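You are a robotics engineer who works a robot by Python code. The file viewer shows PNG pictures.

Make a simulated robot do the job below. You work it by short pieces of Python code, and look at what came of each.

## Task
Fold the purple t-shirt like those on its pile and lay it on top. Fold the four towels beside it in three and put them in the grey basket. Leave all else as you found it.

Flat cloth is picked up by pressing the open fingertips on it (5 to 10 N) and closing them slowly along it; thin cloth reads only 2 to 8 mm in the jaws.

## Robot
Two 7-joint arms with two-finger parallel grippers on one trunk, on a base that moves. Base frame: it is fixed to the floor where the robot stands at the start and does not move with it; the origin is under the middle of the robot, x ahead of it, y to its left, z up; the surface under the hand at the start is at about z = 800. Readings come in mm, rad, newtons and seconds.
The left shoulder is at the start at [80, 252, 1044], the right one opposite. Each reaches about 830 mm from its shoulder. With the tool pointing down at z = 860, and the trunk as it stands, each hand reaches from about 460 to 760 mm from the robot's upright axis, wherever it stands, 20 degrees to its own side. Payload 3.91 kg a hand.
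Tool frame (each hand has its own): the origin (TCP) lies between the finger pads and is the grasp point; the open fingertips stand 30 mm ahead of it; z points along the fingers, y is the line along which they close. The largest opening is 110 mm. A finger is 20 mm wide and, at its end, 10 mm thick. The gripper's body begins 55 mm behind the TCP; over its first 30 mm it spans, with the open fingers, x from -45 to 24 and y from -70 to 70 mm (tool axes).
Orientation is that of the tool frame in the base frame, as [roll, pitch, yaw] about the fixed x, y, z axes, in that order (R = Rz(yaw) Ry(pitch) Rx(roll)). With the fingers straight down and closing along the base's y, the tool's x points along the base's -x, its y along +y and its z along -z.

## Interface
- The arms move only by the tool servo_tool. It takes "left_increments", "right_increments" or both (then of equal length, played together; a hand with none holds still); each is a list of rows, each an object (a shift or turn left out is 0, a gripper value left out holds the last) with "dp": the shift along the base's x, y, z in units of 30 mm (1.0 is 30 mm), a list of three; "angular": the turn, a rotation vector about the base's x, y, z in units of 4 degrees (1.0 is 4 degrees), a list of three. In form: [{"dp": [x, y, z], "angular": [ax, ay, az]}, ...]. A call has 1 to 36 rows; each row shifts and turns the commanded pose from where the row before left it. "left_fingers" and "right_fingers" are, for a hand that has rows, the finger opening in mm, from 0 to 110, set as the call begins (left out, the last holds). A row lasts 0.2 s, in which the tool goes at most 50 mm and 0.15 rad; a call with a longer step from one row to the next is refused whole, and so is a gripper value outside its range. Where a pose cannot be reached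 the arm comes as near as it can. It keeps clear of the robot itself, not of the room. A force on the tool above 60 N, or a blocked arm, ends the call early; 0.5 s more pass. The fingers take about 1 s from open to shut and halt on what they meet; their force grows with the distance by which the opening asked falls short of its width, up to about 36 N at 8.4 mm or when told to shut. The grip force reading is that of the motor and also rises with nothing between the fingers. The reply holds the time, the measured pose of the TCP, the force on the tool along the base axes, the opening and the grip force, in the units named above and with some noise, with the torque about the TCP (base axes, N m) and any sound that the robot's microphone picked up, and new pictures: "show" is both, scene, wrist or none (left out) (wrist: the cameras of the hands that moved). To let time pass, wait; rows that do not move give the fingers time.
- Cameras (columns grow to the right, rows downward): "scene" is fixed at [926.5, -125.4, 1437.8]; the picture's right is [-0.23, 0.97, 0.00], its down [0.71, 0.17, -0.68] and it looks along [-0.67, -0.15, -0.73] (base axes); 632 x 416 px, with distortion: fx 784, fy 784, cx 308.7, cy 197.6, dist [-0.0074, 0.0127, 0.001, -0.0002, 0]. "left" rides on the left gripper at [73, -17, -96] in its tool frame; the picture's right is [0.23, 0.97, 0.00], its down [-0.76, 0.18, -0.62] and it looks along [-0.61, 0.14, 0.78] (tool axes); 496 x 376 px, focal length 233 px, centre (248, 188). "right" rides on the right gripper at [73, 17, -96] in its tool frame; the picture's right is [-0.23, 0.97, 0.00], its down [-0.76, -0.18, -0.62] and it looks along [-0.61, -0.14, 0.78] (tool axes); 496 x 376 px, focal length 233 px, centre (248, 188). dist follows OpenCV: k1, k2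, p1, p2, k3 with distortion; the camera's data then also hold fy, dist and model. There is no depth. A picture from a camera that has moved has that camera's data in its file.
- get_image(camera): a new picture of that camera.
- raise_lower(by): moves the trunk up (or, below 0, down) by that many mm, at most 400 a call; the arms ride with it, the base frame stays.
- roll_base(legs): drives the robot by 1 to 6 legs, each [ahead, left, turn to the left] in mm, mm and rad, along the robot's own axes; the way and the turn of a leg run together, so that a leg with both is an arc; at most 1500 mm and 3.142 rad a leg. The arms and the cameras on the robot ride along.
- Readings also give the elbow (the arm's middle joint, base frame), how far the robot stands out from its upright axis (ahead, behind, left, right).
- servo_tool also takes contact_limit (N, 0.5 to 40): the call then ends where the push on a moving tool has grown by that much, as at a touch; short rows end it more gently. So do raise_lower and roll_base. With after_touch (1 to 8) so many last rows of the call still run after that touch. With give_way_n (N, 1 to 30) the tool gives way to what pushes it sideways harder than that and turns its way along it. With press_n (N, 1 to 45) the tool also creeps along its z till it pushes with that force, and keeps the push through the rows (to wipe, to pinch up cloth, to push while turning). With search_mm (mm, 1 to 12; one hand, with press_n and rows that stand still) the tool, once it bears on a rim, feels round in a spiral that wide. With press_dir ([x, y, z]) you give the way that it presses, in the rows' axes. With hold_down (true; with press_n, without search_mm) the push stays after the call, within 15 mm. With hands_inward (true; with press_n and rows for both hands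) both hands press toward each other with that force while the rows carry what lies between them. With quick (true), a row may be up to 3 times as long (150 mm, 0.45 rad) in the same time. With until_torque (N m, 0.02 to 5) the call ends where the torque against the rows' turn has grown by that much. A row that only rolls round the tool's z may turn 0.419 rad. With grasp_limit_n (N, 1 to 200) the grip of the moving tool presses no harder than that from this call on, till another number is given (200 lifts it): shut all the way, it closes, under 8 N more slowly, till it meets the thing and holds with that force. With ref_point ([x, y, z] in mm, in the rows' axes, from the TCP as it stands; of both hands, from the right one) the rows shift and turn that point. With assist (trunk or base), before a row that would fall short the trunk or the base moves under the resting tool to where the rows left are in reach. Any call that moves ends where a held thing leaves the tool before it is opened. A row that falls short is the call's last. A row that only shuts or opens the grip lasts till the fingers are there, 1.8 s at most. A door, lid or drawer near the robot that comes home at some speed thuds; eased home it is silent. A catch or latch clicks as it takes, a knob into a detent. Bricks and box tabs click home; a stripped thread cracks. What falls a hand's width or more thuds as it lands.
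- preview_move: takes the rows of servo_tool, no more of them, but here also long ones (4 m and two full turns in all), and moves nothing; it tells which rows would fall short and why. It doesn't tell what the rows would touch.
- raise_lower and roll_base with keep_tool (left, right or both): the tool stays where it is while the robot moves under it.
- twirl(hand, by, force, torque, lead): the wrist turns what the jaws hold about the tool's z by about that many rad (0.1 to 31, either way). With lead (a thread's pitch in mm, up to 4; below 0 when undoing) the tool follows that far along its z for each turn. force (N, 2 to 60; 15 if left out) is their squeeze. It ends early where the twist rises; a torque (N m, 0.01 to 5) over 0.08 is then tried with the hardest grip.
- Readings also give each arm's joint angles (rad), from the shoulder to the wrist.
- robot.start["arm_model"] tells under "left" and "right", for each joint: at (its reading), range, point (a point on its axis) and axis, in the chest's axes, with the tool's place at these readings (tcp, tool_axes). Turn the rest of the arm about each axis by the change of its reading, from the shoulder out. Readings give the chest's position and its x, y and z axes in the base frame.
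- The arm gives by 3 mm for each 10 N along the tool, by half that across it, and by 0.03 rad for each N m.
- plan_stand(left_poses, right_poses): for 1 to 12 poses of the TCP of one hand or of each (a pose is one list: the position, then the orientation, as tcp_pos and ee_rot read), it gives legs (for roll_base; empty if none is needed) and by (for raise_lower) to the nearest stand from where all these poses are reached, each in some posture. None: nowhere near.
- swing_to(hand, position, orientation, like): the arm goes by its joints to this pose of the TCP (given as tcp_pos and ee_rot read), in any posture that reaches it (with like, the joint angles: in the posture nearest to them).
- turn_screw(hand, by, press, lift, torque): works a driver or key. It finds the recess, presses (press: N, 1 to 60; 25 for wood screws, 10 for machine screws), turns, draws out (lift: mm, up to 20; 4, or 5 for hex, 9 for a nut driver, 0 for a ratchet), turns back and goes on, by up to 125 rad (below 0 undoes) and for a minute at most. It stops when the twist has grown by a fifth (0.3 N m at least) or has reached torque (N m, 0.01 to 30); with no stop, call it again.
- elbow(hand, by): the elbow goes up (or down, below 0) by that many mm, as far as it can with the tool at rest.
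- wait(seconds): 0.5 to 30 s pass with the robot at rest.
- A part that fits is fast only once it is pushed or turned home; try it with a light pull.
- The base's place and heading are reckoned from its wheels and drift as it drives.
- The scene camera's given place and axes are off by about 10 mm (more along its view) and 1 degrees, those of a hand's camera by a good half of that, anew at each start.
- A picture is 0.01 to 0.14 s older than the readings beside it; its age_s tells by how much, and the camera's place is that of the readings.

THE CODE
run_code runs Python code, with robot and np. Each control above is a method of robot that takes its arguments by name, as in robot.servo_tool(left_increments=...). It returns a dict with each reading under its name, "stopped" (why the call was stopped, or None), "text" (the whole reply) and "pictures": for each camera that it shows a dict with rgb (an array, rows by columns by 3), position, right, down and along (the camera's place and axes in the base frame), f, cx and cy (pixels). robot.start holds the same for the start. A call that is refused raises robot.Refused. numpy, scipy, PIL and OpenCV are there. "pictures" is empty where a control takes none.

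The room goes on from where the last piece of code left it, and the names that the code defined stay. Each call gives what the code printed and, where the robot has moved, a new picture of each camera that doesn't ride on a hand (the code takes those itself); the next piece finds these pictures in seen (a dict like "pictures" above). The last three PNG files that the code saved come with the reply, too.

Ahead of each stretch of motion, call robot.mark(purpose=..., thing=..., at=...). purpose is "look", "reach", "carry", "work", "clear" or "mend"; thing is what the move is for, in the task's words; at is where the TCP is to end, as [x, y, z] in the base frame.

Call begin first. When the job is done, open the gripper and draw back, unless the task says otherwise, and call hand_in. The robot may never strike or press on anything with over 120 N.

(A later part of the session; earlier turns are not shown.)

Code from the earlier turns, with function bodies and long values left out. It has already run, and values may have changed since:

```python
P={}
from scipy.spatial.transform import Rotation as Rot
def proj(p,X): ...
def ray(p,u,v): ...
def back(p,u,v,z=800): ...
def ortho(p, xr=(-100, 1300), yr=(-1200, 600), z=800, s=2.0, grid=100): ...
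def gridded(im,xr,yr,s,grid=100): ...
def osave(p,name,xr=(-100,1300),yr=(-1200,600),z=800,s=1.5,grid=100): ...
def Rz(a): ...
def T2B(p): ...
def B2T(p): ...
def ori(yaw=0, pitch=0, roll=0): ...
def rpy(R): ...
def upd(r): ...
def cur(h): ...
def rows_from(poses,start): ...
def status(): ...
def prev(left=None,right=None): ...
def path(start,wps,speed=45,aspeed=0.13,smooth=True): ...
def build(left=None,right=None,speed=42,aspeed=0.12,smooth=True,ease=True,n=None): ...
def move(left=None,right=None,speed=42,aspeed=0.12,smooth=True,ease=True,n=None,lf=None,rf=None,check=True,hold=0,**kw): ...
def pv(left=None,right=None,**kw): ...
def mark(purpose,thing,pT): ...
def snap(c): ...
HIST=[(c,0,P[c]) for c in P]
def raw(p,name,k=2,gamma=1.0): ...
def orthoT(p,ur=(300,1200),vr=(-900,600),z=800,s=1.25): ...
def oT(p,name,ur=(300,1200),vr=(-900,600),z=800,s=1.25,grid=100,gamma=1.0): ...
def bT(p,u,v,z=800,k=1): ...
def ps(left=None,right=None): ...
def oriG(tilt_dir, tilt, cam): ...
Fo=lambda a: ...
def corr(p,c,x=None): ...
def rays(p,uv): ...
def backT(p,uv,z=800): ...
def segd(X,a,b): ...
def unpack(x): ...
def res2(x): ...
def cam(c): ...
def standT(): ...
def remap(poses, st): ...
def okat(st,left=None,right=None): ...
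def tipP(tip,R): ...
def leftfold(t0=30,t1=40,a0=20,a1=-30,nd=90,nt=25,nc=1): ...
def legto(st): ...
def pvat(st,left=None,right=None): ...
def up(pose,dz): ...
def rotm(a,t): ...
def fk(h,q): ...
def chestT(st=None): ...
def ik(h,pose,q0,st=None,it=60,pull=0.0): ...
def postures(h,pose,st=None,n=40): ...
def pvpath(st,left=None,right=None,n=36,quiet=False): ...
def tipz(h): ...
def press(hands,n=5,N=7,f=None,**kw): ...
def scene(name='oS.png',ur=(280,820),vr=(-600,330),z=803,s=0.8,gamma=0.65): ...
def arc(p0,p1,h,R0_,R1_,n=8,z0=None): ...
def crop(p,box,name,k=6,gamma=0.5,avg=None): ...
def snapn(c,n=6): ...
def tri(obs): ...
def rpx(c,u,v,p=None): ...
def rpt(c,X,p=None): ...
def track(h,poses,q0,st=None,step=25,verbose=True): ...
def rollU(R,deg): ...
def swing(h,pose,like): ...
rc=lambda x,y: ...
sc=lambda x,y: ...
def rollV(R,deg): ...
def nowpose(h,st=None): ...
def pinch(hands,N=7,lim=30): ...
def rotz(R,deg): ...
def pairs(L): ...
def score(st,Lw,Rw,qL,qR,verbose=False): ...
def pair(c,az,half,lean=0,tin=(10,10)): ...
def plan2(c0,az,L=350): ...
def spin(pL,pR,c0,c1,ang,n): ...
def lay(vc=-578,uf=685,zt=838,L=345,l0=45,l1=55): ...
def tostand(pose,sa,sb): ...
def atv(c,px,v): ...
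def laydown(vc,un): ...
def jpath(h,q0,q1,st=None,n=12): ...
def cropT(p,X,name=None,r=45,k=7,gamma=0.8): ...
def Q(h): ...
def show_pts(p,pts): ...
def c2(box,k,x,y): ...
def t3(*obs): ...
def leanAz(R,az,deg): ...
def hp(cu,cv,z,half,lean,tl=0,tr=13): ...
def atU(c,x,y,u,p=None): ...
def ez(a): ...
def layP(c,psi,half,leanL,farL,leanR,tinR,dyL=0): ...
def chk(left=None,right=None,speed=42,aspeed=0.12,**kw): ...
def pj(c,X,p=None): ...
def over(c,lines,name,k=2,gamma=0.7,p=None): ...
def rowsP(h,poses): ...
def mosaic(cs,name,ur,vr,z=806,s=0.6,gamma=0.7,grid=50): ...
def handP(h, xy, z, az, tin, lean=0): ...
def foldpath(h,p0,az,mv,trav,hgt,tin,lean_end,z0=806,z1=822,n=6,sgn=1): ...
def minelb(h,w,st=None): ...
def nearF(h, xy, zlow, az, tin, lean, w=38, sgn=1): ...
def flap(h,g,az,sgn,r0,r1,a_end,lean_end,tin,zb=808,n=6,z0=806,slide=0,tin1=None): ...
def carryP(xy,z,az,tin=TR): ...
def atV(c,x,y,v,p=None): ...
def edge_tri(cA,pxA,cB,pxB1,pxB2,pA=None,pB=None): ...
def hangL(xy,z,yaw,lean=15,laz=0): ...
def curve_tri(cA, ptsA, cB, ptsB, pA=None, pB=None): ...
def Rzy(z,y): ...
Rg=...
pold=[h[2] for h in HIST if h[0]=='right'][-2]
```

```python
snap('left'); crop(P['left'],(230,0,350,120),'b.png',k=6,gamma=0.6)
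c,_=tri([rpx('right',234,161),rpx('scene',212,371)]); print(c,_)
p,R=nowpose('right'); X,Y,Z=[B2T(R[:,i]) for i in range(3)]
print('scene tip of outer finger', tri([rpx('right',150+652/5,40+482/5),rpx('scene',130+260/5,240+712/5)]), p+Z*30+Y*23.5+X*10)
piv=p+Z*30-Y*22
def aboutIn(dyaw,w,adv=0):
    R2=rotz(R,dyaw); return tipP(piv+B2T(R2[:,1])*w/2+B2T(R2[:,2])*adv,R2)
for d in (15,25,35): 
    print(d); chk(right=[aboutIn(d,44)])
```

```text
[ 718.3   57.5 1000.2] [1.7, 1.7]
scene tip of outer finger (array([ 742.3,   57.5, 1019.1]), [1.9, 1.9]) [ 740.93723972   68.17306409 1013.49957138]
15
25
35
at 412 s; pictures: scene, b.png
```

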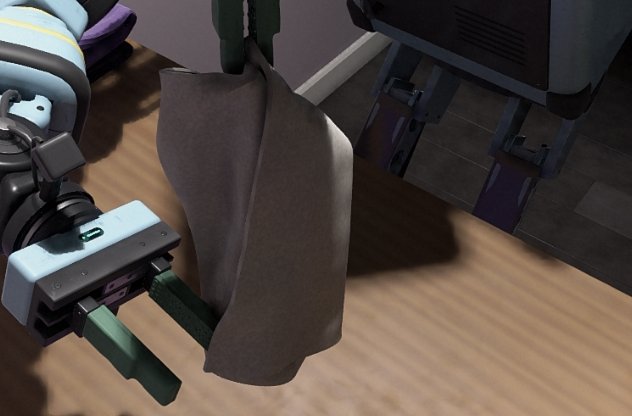

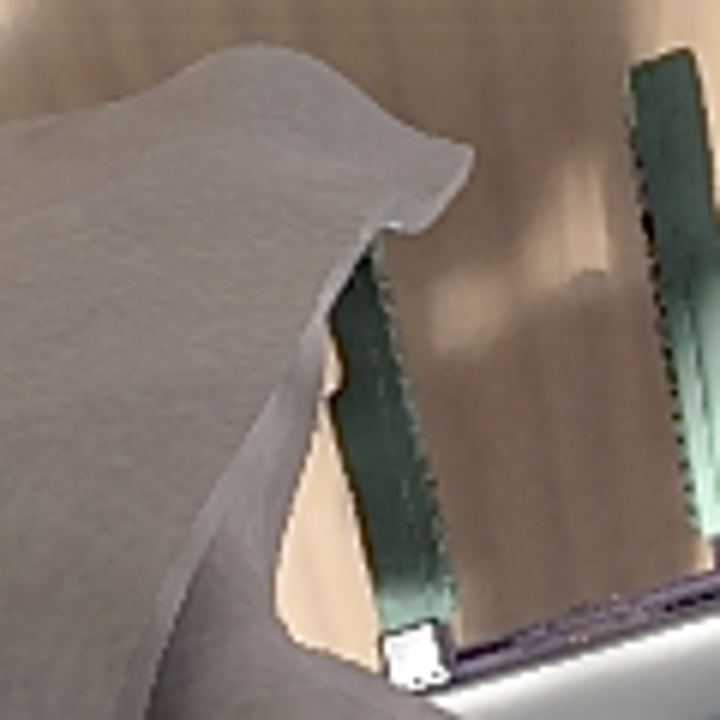

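```python
def aboutIn(dyaw,w,adv=0,droll=0,dz=0):
    R2=rotz(R,dyaw); R2=R2@Rot.from_euler('z',droll,degrees=True).as_matrix(); return tipP(piv+[0,0,dz]+B2T(R2[:,1])*w/2+B2T(R2[:,2])*adv,R2)
for dr in (-10,10):
    print(dr,B2T(aboutIn(38,44,0,dr)[1][:,1]))
tgt=aboutIn(38,44,0,-10 if B2T(aboutIn(38,44,0,-10)[1][:,1])[2]>0.33 else 10)
print(track('right',[aboutIn(19,44),tgt],Q('right')))
```

```text
-10 [0.66811896 0.57502835 0.47218582]
10 [0.79050036 0.59437467 0.1477428 ]
  [ 1.8  -0.24 -1.01  0.19 -0.8   1.44 -1.99] err 1 elb [ 492. -231. 1086.] wr [ 781. -135. 1034.]
  [ 1.86 -0.32 -1.    0.03 -0.82  1.78 -2.25] err 67 elb [ 485. -205. 1105.] wr [ 776. -123. 1044.]
[(array([ 1.8020519 , -0.23562079, -1.00728873,  0.18715135, -0.79976763,
        1.44211059, -1.98739402]), np.float64(0.0039759849500737385), array([[ 178.74346182, -263.93519766, 1141.97821352],
       [ 178.94627591, -333.93490227, 1141.99305044],
       [ 273.48520408, -310.39367168, 1120.09552723],
       [ 491.78195727, -230.74854905, 1085.83181481],
       [ 589.35281156, -215.78677507, 1057.05658742],
       [ 780.74121294, -135.42867316, 1033.89400386],
       [ 765.50294001,  -83.42021896, 1024.67794561]])), (array([ 1.84269556, -0.30368242, -0.99678205,  0.03491   , -0.79872624,
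        1.59817573, -2.1155969 ]), np.float64(0.08496184272769108), array([[ 178.74346182, -263.93519766, 1141.97821352],
       [ 178.94627591, -333.93490227, 1141.99305044],
       [ 272.50165367, -303.84534359, 1124.29249253],
       [ 486.28390179, -209.55153814, 1100.2789829 ],
       [ 583.25426532, -200.83454753, 1067.22292945],
       [ 777.70933107, -132.06245483, 1034.34319903],
       [ 756.91820161,  -81.89916149, 1025.77623128]])), (array([ 1.84862558, -0.31042628, -0.99883962,  0.03491   , -0.80861866,
        1.69278248, -2.18348418]), np.float64(0.15491885913172349), array([[ 178.74346182, -263.93519766, 1141.97821352],
       [ 178.94627591, -333.93490227, 1141.99305044],
       [ 272.40311813, -303.2035001 , 1124.88458579],
       [ 485.67402577, -207.43280818, 1102.20608226],
       [ 582.79569438, -198.05951536, 1069.77981408],
       [ 776.97694856, -127.9511166 , 1038.12696349],
       [ 751.16628717,  -80.14934387, 1029.71148474]])), (array([ 1.85839045, -0.31812852, -1.00147222,  0.03491   , -0.82304745,
        1.78305173, -2.24947065]), np.float64(0.2218463155108389), array([[ 178.74346182, -263.93519766, 1141.97821352],
       [ 178.94627591, -333.93490227, 1141.99305044],
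       [ 272.3295527 , -302.47196686, 1125.8391868 ],
       [ 485.0537781 , -205.01552545, 1105.30955079],
       [ 582.43493059, -194.89644382, 1073.9016644 ],
       [ 776.37219442, -123.26449016, 1044.22590137],
       [ 745.97662604,  -78.28420625, 1035.57122164]]))]
at 412 s; pictures: none, as the robot has not moved
```

```python
pL,RL=nowpose('left')
def orbL(d):
    return (piv+Rz(np.radians(d))@(pL-piv),rotz(RL,d))
r=move(left=[orbL(-13),orbL(-26)],right=[aboutIn(6,44,0,-4),aboutIn(12,44,0,-8)],n=8,hold=2)
for c in ['scene','right','left']: snap(c)
crop(P['right'],(150,40,320,240),'a.png',k=5,gamma=0.5)
raw(P['left'],'b.png',k=2,gamma=0.7); status()
```

```text
t 413.7 stopped None base [74.6, -119.2, -0.41] trunk [-406.0, 109.0] out [690.0, 290.0, 460.0, 320.0]
left T [ 599.2   50.5 1179.6] F [ 0.1  0.  -0.2] w 5.7 g 33.3 q [2.55, 0.541, -1.58, 1.689, -1.225, 1.724, 1.677] elb [ 437.  316. 1293.]
right T [ 725.5   41.1 1004.7] F [-0.5  0.2 -0.5] w 43.7 g 0.0 q [1.649, -0.005, -1.019, 0.754, -0.876, 1.124, -1.883] elb [ 493. -306. 1035.]
at 414 s; pictures: scene, a.png, b.png
```

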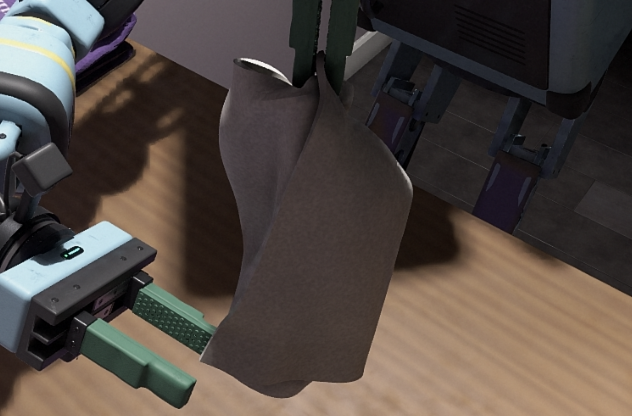

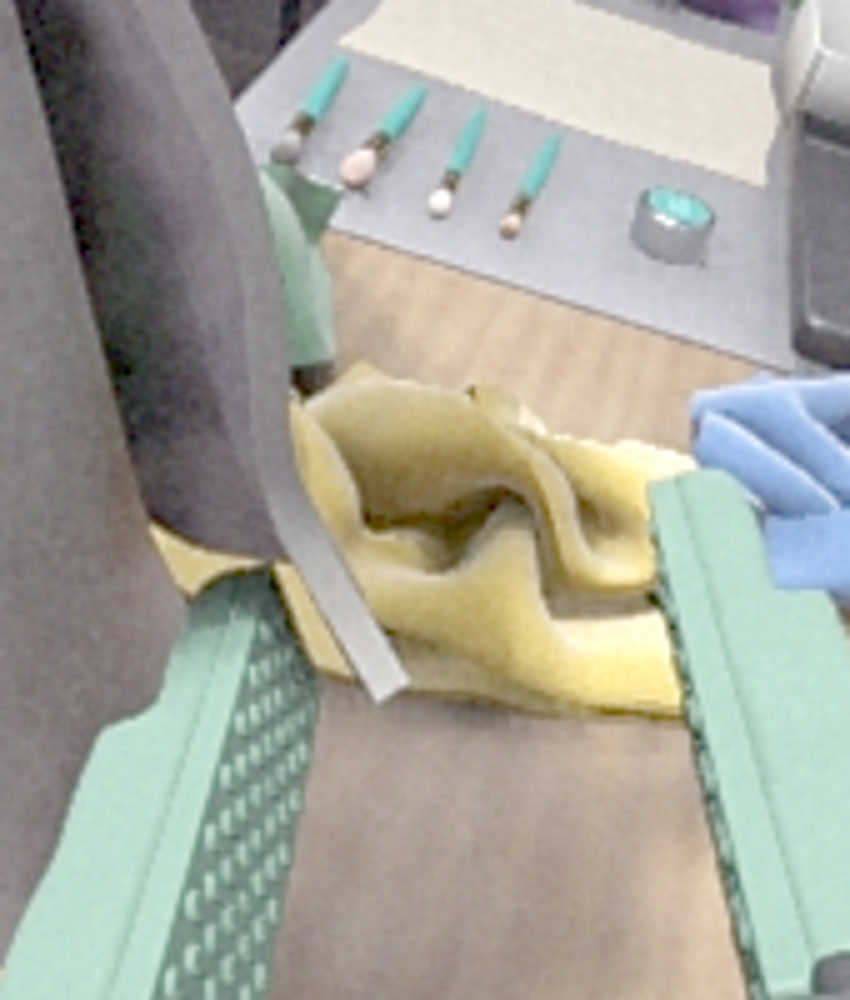

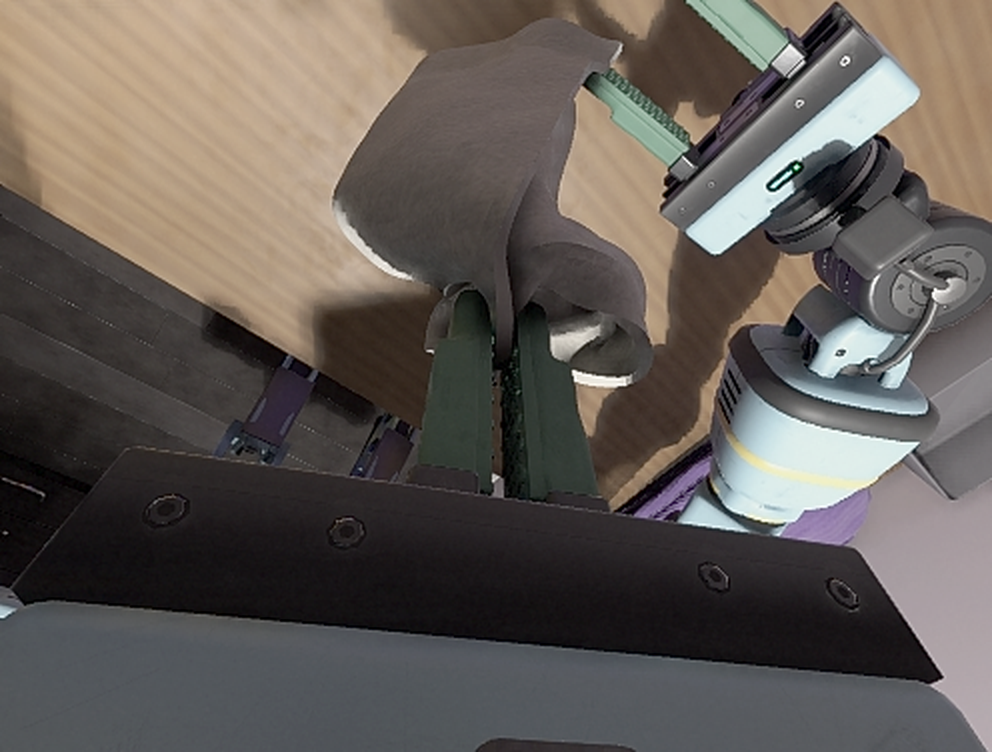

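```python
p2,R2=nowpose('right'); X2,Y2,Z2=[B2T(R2[:,i]) for i in range(3)]
r=move(right=[(p2-Y2*8+Z2*6+X2*1,R2),(p2-Y2*14+Z2*9+X2*2,R2)],n=4,ease=False,rf=0,hold=3,grasp_limit_n=200)
status()
for c in ['scene','right','left']: snap(c)
crop(P['right'],(150,40,320,240),'a.png',k=5,gamma=0.5)
crop(P['scene'],(100,240,300,410),'c.png',k=5,gamma=0.6)
```

```text
t 416.1 stopped None base [74.6, -119.2, -0.41] trunk [-406.0, 109.0] out [680.0, 290.0, 460.0, 320.0]
left T [ 598.7   51.4 1179.8] F [ 0.1  0.1 -0.4] w 5.7 g 33.0 q [2.552, 0.545, -1.58, 1.691, -1.223, 1.724, 1.679] elb [ 437.  317. 1293.]
right T [711.1  46.9 998.4] F [-0.7  0.3 -0.4] w 2.7 g 35.6 q [1.613, 0.024, -1.033, 0.857, -0.894, 1.072, -1.848] elb [ 490. -316. 1023.]
at 416 s; pictures: scene, a.png, c.png
```

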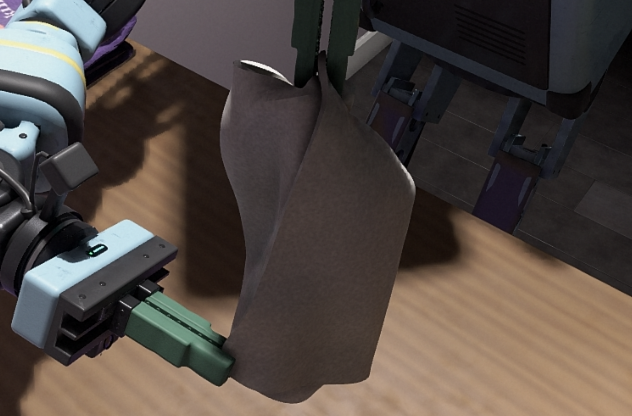

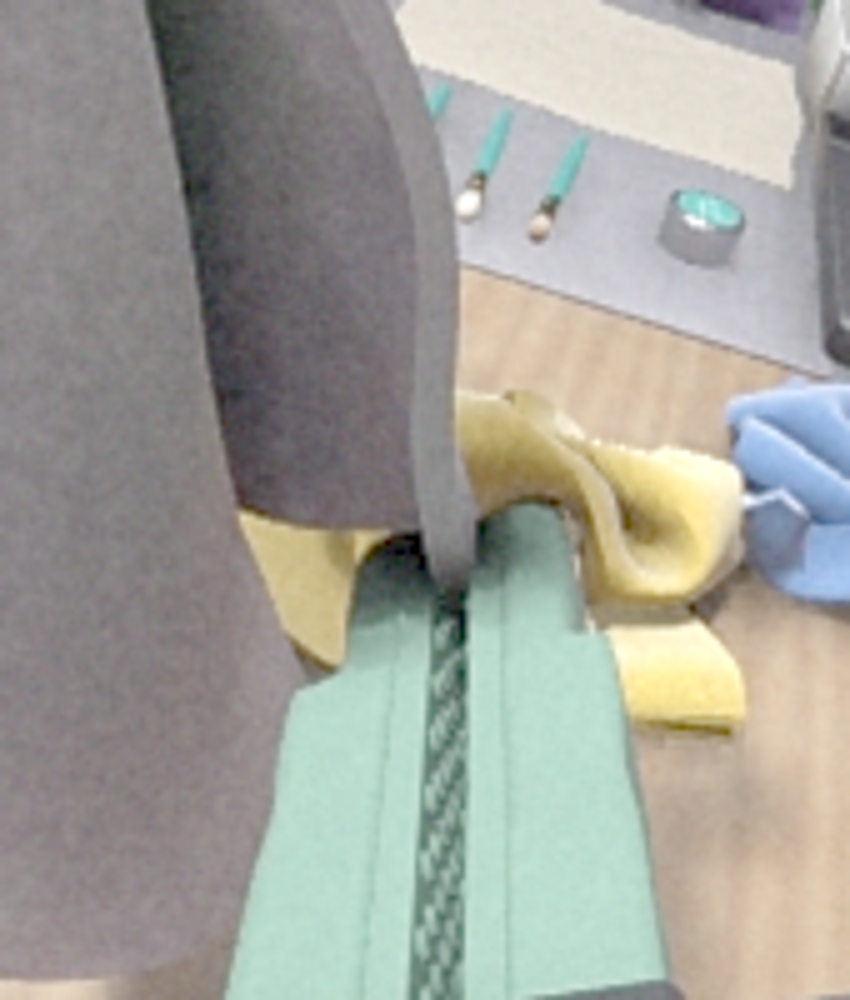

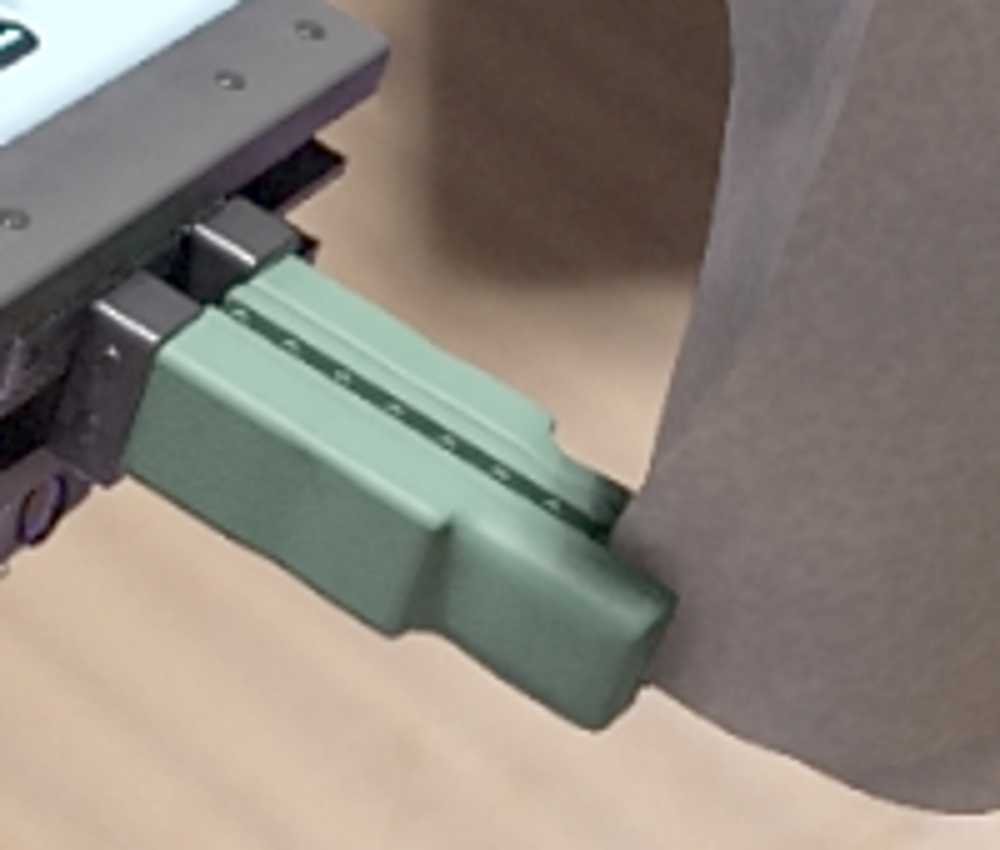

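```python
print(tipz('left'),tipz('right'))
print(B2T(nowpose('left')[1][:,0]),B2T(handP('left',[0,0],0,0,10)[1][:,0]),B2T(handP('left',[0,0],0,0,80)[1][:,2]))
for k in ('left','right'): print([j['range'] for j in robot.start['arm_model'][k]['joints']] if 'joints' in robot.start['arm_model'][k] else robot.start['arm_model'][k].keys())
wR=[handP('right',[715,-5],1040,5,62,0),handP('right',[690,-85],1130,0,40,8),handP('right',[660,-90],1250,0,25,20)]
_=track('right',wR,Q('right'))
wL=[hangL([615,70],1170,100,8,30),handP('left',[640,130],1160,0,35,10),handP('left',[660,110],1040,0,75,0)]
_=track('left',wL,Q('left'))
```

```text
[ 602.9165433    51.62886093 1150.10369245] [706.1364802   76.08765673 993.35627974]
[0.86309857 0.48863703 0.12765076] [-1.41171737e-16 -9.84807753e-01  1.73648178e-01] [-1.45775828e-16 -9.84807753e-01 -1.73648178e-01]
dict_keys(['at', 'range', 'point', 'axis', 'slides', 'tcp', 'tool_axes'])
dict_keys(['at', 'range', 'point', 'axis', 'slides', 'tcp', 'tool_axes'])
  [ 1.86  0.29 -1.26  1.15 -0.97  1.05 -1.01] err 0 elb [ 503. -400. 1098.] wr [ 732. -199. 1143.]
  [ 2.22  0.47 -1.4   1.43 -1.15  1.2  -0.64] err 0 elb [ 482. -458. 1208.] wr [ 667. -226. 1297.]
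  [ 2.55  0.37 -1.42  1.4  -1.23  1.42 -0.51] err 0 elb [ 454. -427. 1307.] wr [ 592. -183. 1437.]
  [ 2.56  0.52 -1.56  1.59 -1.24  1.83  1.27] err 0 elb [ 439.  309. 1297.] wr [ 589.   55. 1388.]
  [ 2.2   0.93 -1.21  1.64 -1.1   1.5  -0.8 ] err 0 elb [ 393.  421. 1191.] wr [ 609.  256. 1338.]
  [ 1.6   0.97 -1.08  1.5  -0.58  1.17 -1.33] err 0 elb [ 372.  431. 1070.] wr [ 660.  323. 1097.]
at 416 s; pictures: none, as the robot has not moved
```

```python
mark('mend','white towel',[660,-100,1175])
r=move(right=[handP('right',[715,-5],1040,5,62,0),handP('right',[672,-108],1150,15,32,8)],speed=40,hold=1)
status(); snap('left'); raw(P['left'],'a.png',k=2,gamma=0.7); snap('right'); raw(P['right'],'b.png',k=2,gamma=0.7)
```

```text
t 418.8 stopped None base [74.6, -119.2, -0.41] trunk [-406.0, 109.0] out [620.0, 290.0, 460.0, 440.0]
left T [ 598.7   51.2 1179.7] F [ 0.2 -0.6 -0.1] w 5.7 g 33.9 q [2.55, 0.545, -1.58, 1.693, -1.225, 1.723, 1.677] elb [ 437.  317. 1293.]
right T [ 672.  -124.1 1175.6] F [-0.7  1.1 -0.4] w 2.5 g 35.5 q [2.269, 0.419, -1.36, 1.312, -1.084, 1.463, -0.89] elb [ 484. -441. 1226.]
at 419 s; pictures: scene, a.png, b.png
```

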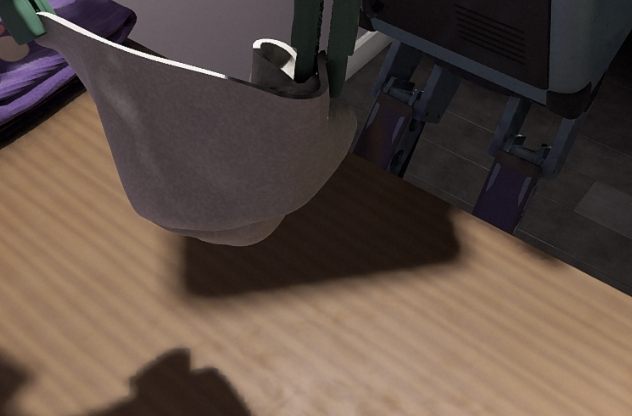

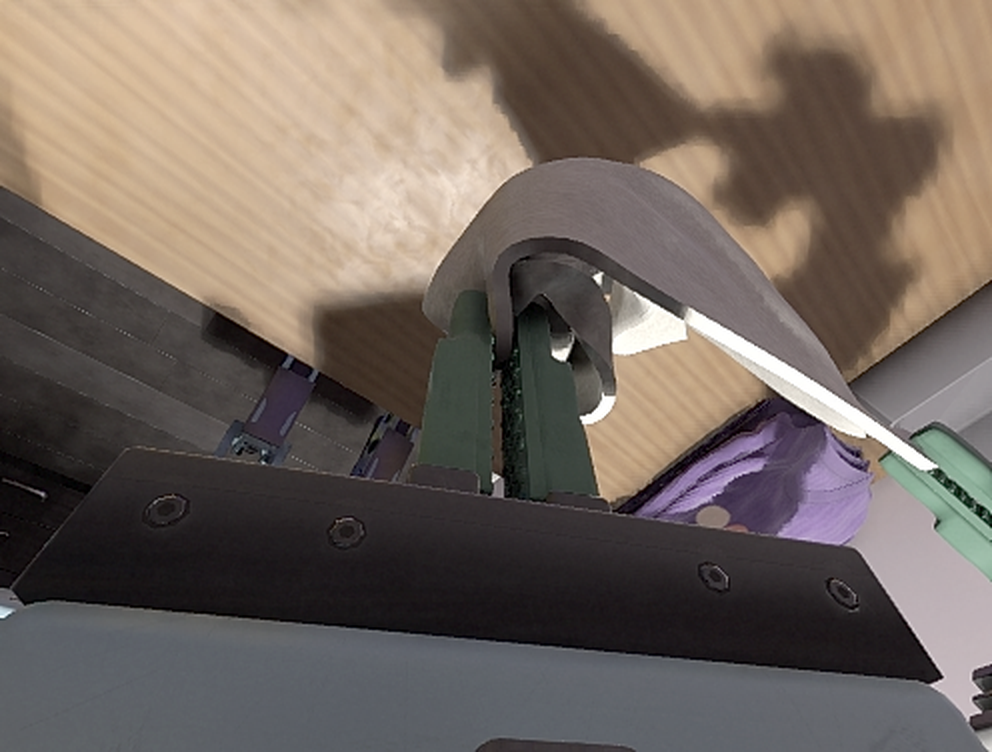

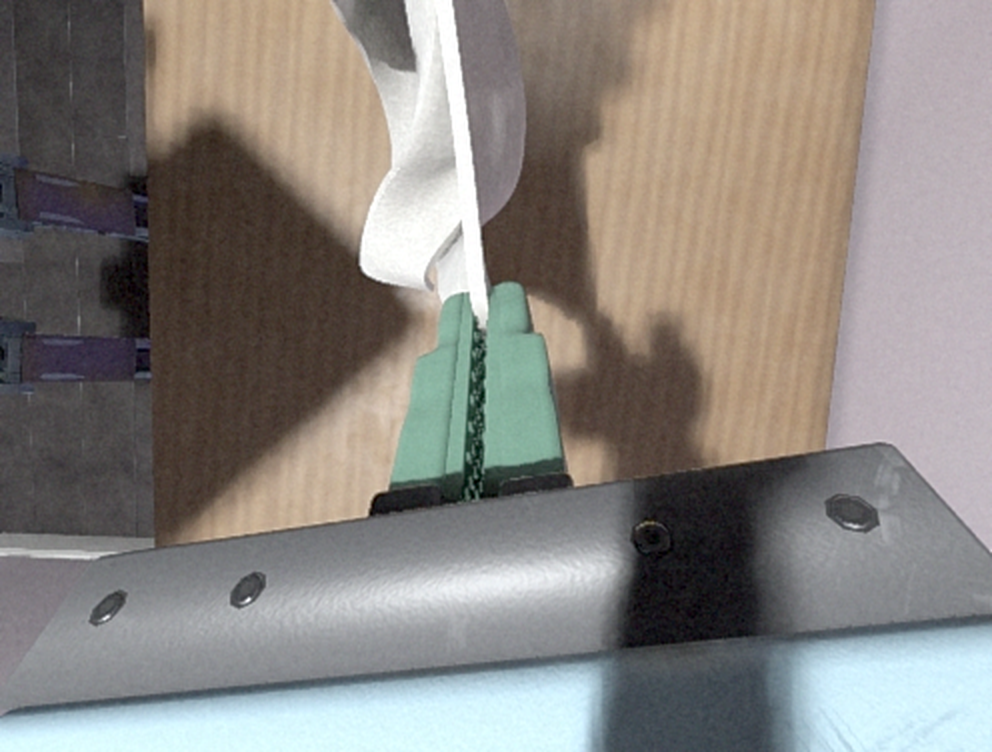

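```python
mark('mend','white towel',[660,150,1050])
pL,RL=nowpose('left')
r=move(left=[(pL+[3,-10,2],RL)],right=[handP('right',[664,-92],1160,12,30,9)],n=3,ease=False,lf=56)
wL=[hangL([600,85],1185,105,8,30),handP('left',[625,150],1160,10,35,5),handP('left',[655,130],1045,0,72,0)]
wR=[handP('right',[662,-85],1205,8,27,14),handP('right',[660,-80],1250,4,22,18),handP('right',[660,-80],1262,0,20,20)]
r=move(left=wL,right=wR,speed=42,aspeed=0.14,hold=4)
upd(robot.wait(seconds=1.5))
status(); snap('scene'); snap('left'); raw(P['left'],'a.png',k=2,gamma=0.7); snap('right'); raw(P['right'],'b.png',k=2,gamma=0.7); raw(P['scene'],'c.png',k=2,gamma=0.7)
```

```text
t 427.1 stopped None base [74.6, -119.2, -0.41] trunk [-406.0, 109.0] out [600.0, 290.0, 600.0, 390.0]
left T [ 654.5  158.4 1053.8] F [0.1 0.3 0.6] w 56.1 g 0.1 q [1.649, 1.021, -1.117, 1.511, -0.592, 1.203, -1.312] elb [ 363.  440. 1084.]
right T [ 650.2  -90.2 1288.2] F [-0.7  0.  -0.5] w 2.4 g 36.0 q [2.597, 0.288, -1.443, 1.306, -1.243, 1.499, -0.503] elb [ 452. -400. 1324.]
at 428 s; pictures: scene, a.png, b.png, c.png
```

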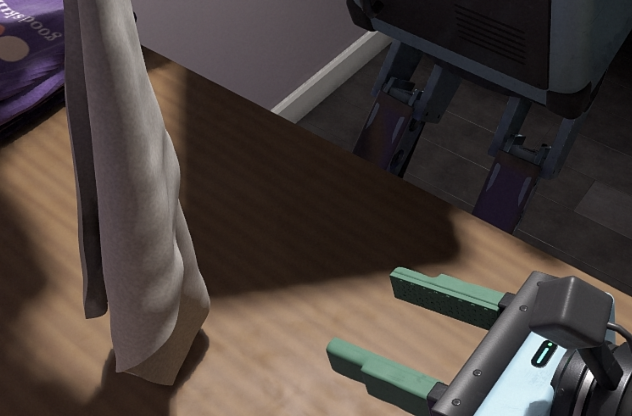

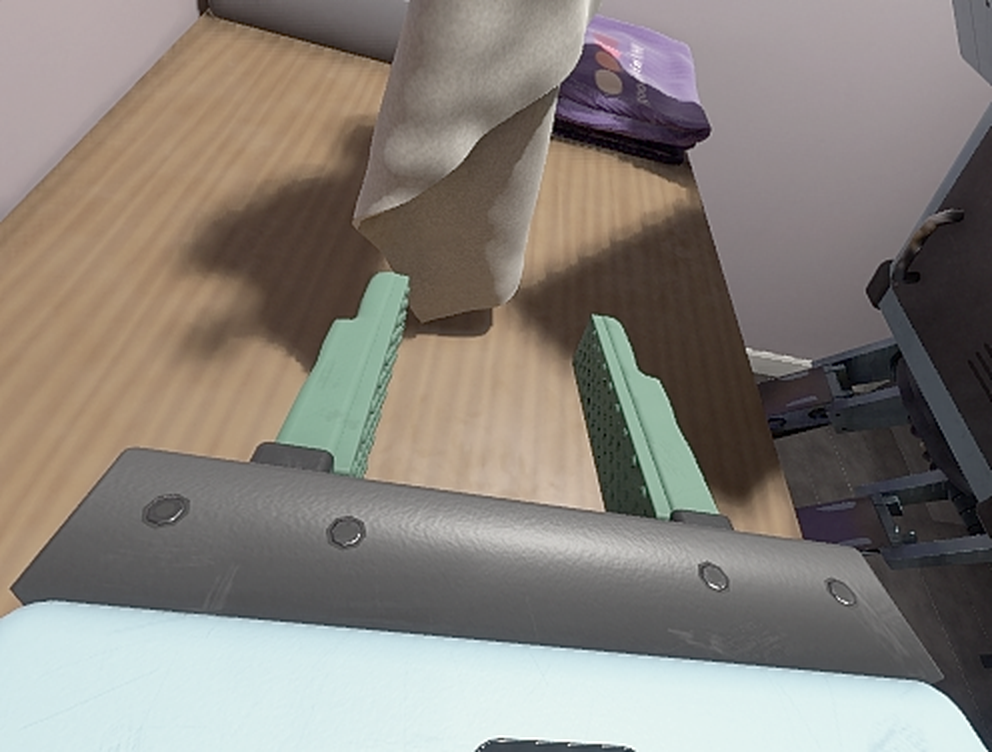

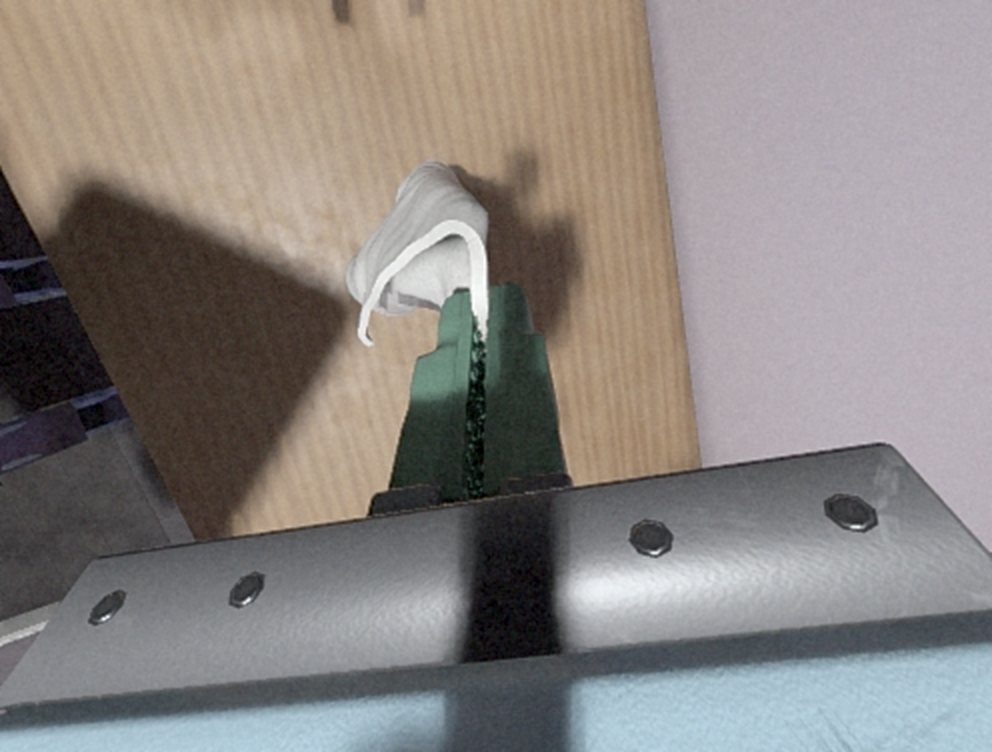

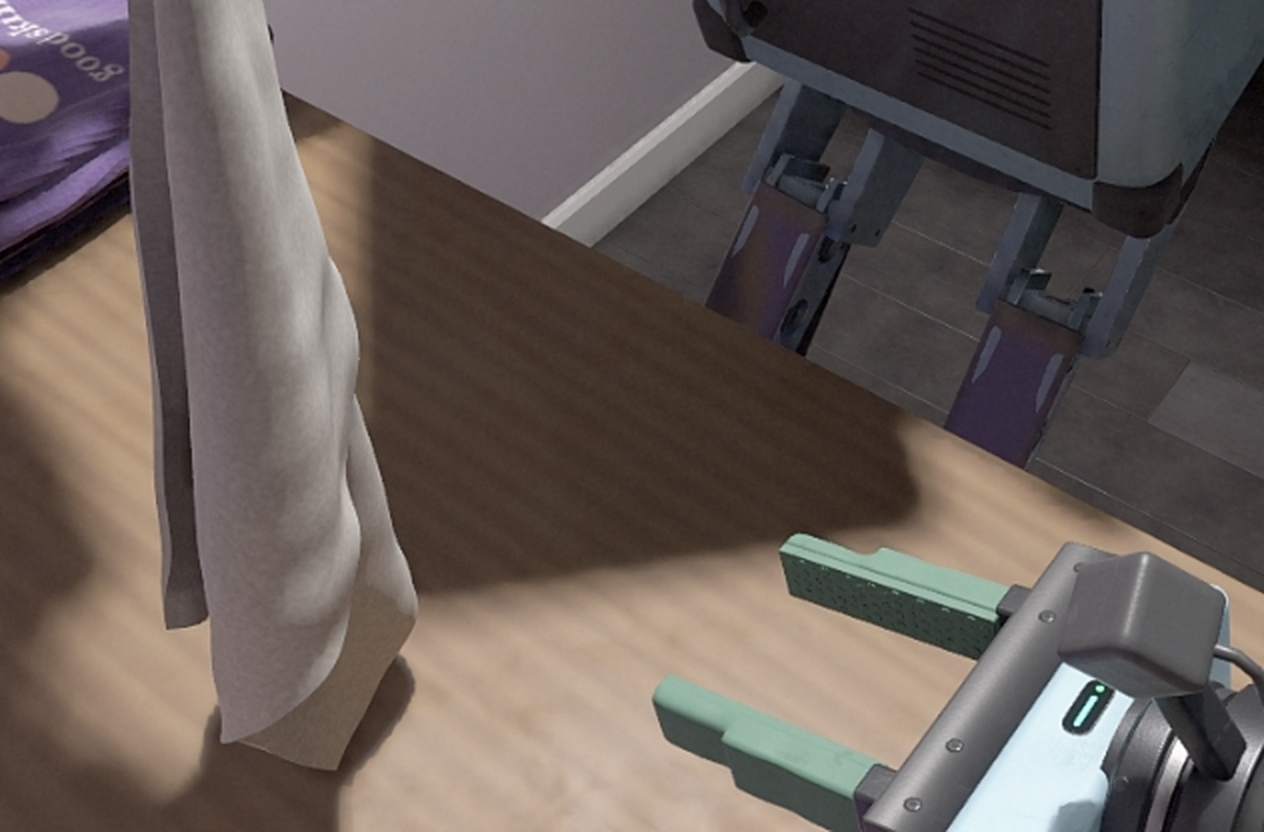

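```python
print(np.round(robot.start['arm_model']['right']['range'],2).tolist())
print(tri([rpx('right',368/2,345/2),rpx('scene',271/2,33/2)]))
print('C',tri([rpx('scene',167/2,627/2),rpx('right',470/2,295/2)]),'D',tri([rpx('scene',335/2,768/2),rpx('left',425/2,322/2)]))
R0=handP('right',[0,0],0,0,0,0)[1]
def hangR(xy,z,yaw,lean,laz): return tipP(np.r_[xy,z],leanAz(rotz(R0,yaw),laz,lean))
for ln,xy in ((0,[610,-120]),(8,[630,-100]),(14,[650,-90])):
    print(ln)
    _=track('right',[hangR([650,-85],1265,-50,20,40),hangR(xy,1265,-100,ln+4,40),hangR(xy,1265,-150,ln,40)],Q('right'))
```

```text
[[-1.15, 2.97], [-0.4, 2.57], [-2.57, 2.57], [0.03, 2.51], [-2.86, 2.86], [-2.01, 2.01], [-3.0, 3.0]]
(array([ 614.5,  -97. , 1142. ]), [5.9, 5.9])
C (array([ 716.2, -110. ,  911.7]), [11.9, 11.9]) D (array([682.1, -48.5, 821.5]), [1.5, 1.5])
0
  [ 2.69  0.2  -1.56  1.18 -1.13  1.61  0.37] err 0 elb [ 440. -372. 1348.] wr [ 592. -133. 1472.]
  [ 2.77  0.16 -1.69  1.09 -0.93  1.83  1.17] err 0 elb [ 426. -358. 1367.] wr [ 598. -130. 1484.]
  [ 2.83  0.09 -1.85  1.   -0.8   1.85  1.96] err 0 elb [ 416. -335. 1379.] wr [ 610. -120. 1485.]
8
  [ 2.69  0.2  -1.56  1.18 -1.13  1.61  0.37] err 0 elb [ 440. -372. 1348.] wr [ 592. -133. 1472.]
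  [ 2.76  0.17 -1.67  1.13 -0.98  1.7   1.19] err 0 elb [ 428. -362. 1365.] wr [ 595. -129. 1480.]
  [ 2.82  0.11 -1.81  1.03 -0.86  1.72  1.98] err 0 elb [ 419. -340. 1376.] wr [ 606. -120. 1483.]
14
  [ 2.69  0.2  -1.56  1.18 -1.13  1.61  0.37] err 0 elb [ 440. -372. 1348.] wr [ 592. -133. 1472.]
  [ 2.74  0.19 -1.66  1.15 -1.04  1.59  1.19] err 0 elb [ 431. -367. 1360.] wr [ 598. -134. 1474.]
  [ 2.8   0.12 -1.78  1.05 -0.91  1.62  1.99] err 0 elb [ 423. -346. 1372.] wr [ 609. -124. 1479.]
at 428 s; pictures: none, as the robot has not moved
```

```python
mark('reach','white towel',[665,105,1085])
wR=[hangR([655,-82],1266,-50,22,42),hangR([650,-84],1268,-100,15,40),hangR([645,-85],1268,-148,10,40)]
wL=[handP('left',[660,115],1060,4,76,0),handP('left',[665,95],1072,8,80,0),handP('left',[668,80],1080,10,82,0)]
r=move(left=wL,right=wR,speed=42,aspeed=0.13,hold=3,lf=44)
upd(robot.wait(seconds=1.5))
status(); snap('scene'); snap('left'); raw(P['left'],'a.png',k=2,gamma=0.7); snap('right'); raw(P['right'],'b.png',k=2,gamma=0.7); raw(P['scene'],'c.png',k=2,gamma=0.7)
```

```text
t 435.7 stopped None base [74.6, -119.2, -0.41] trunk [-406.0, 109.0] out [590.0, 290.0, 550.0, 320.0]
left T [ 663.4  109.3 1084. ] F [-0.2  0.1  0.5] w 44.2 g 0.0 q [1.225, 0.77, -0.447, 1.681, -1.012, 1.115, -2.916] elb [368. 392. 983.]
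right T [ 641.   -88.6 1297.6] F [-0.6  0.1 -0.6] w 2.4 g 36.1 q [2.794, 0.058, -1.791, 0.939, -0.885, 1.716, 1.922] elb [ 424. -323. 1370.]
at 436 s; pictures: scene, a.png, b.png, c.png
```

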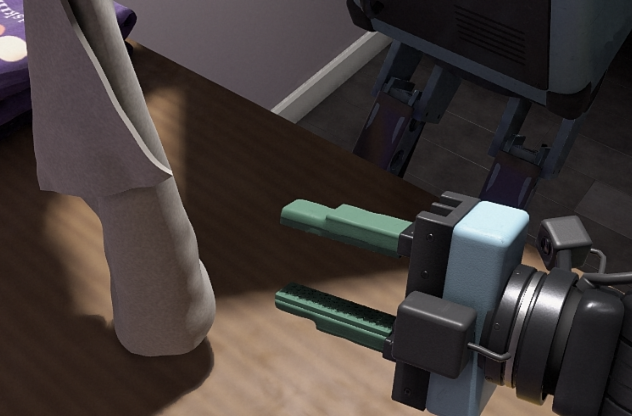

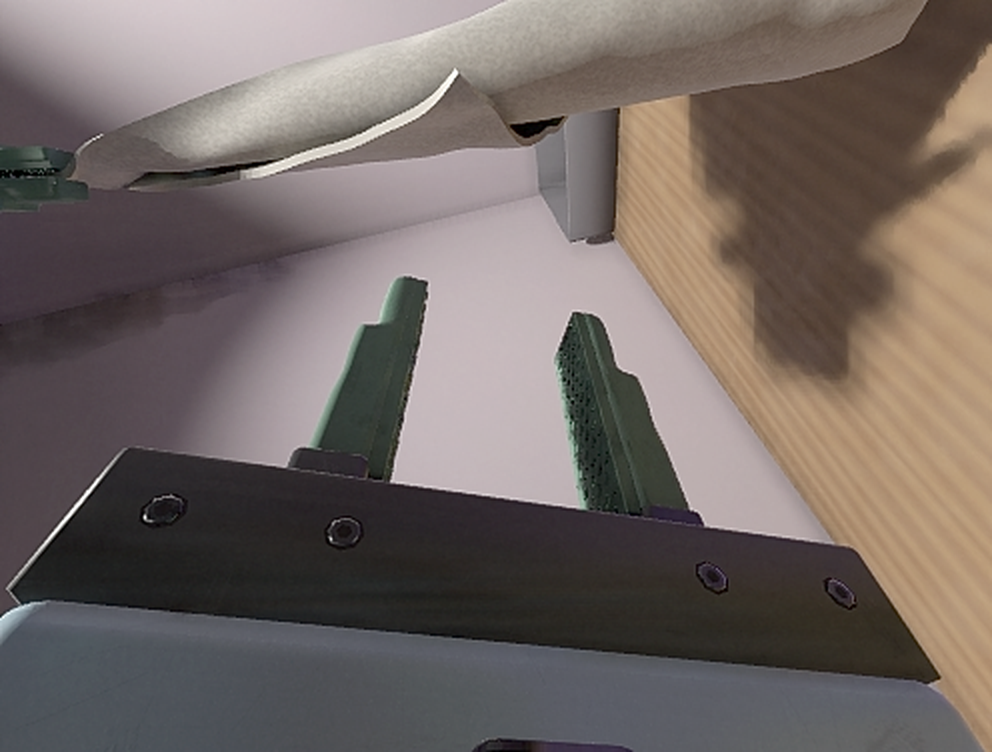

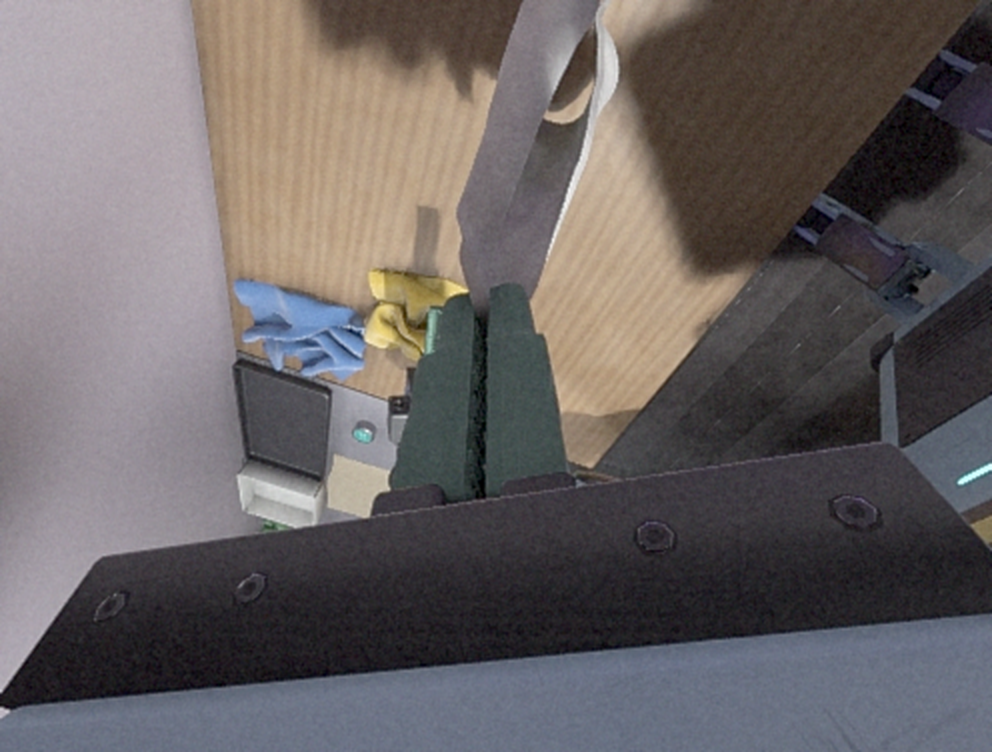

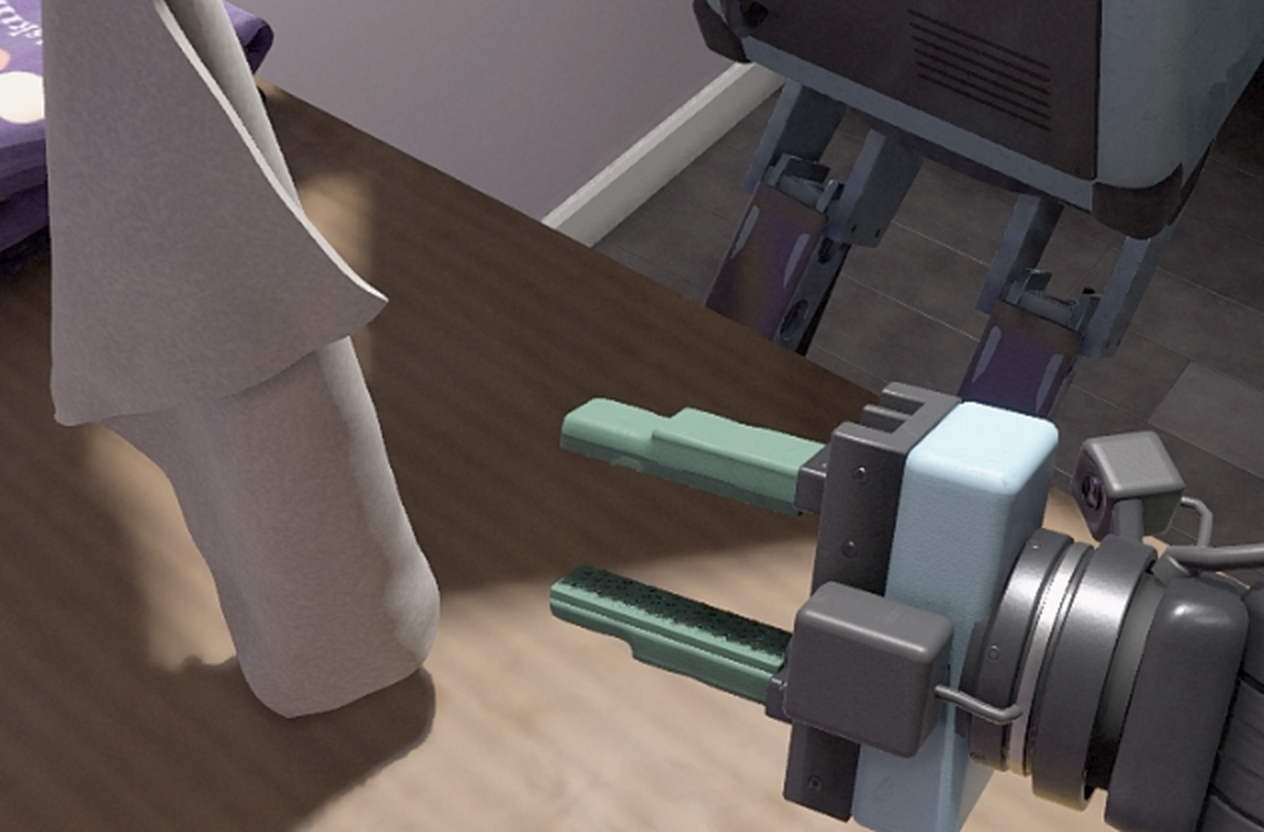

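```python
print(tri([rpx('scene',387/2,298/2),rpx('left',457/2,69/2)]))
Ss=[(x/2,y/2) for x,y in [(387,298),(355,276),(310,228),(270,172),(220,95),(160,5)]]
Sl=[(x/2,y/2) for x,y in [(458,66),(440,90),(410,115),(370,135),(310,157),(245,175)]]
for o_ in curve_tri('scene',Ss,'left',Sl): print(o_)
Ls=[(x/2,y/2) for x,y in [(372,318),(345,338),(310,352),(270,378),(225,397),(150,412),(70,423)]]
Ll=[(x/2,y/2) for x,y in [(457,69),(475,85),(492,103),(503,125),(515,140),(530,145)]]
for o_ in curve_tri('scene',Ls,'left',Ll): print(o_)
p,R=nowpose('left'); X,Y,Z=[B2T(R[:,i]) for i in range(3)]; print(X,Y,Z)
for k,v in {'a':p+Z*30-Y*23+X*10,'b':p+Z*30+Y*23+X*10}.items(): print(k,v.round(1),[np.round(np.array(pj(c,v))*2) for c in ('left','scene')])
crop(P['left'],(170,10,300,100),'a.png',k=7,gamma=0.7)
crop(P['scene'],(90,80,220,200),'b.png',k=7,gamma=0.7)
```

```text
(array([ 626.5,  -36.2, 1068.3]), [0.3, 0.3])
(array([ 625.7,  -36.9, 1067.5]), 0.5, 0)
(array([ 635.8,  -40.1, 1082.5]), 0.0, 53)
(array([ 645.4,  -46.9, 1106.5]), 0.0, 105)
(array([ 650.8,  -54.6, 1128.6]), 0.1, 137)
(array([ 656.3,  -63.8, 1156.6]), 0.0, 169)
(array([ 661.2,  -76. , 1185.1]), 0.0, 196)
(array([ 633.1,  -37.7, 1062.6]), 0.1, 34)
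(array([ 641.8,  -43. , 1056.6]), 0.0, 68)
(array([ 651. ,  -51.3, 1052.2]), 0.1, 95)
(array([ 664.6,  -58.2, 1046.1]), 0.0, 140)
(array([ 675.6,  -70.6, 1037.8]), 0.0, 177)
(array([ 689.7,  -96.2, 1027.2]), 1.3, 199)
(array([ 703.8, -124.5, 1019.2]), 4.4, 199)
[-0.91290658 -0.09949605 -0.39585618] [ 0.37137285  0.19994604 -0.90669939] [ 0.16936288 -0.97474208 -0.14558192]
a [ 650.8   74.5 1096.5] [array([431., 279.]), array([602., 432.])]
b [ 667.9   83.7 1054.8] [array([574., 308.]), array([592., 573.])]
at 436 s; pictures: a.png, b.png
```

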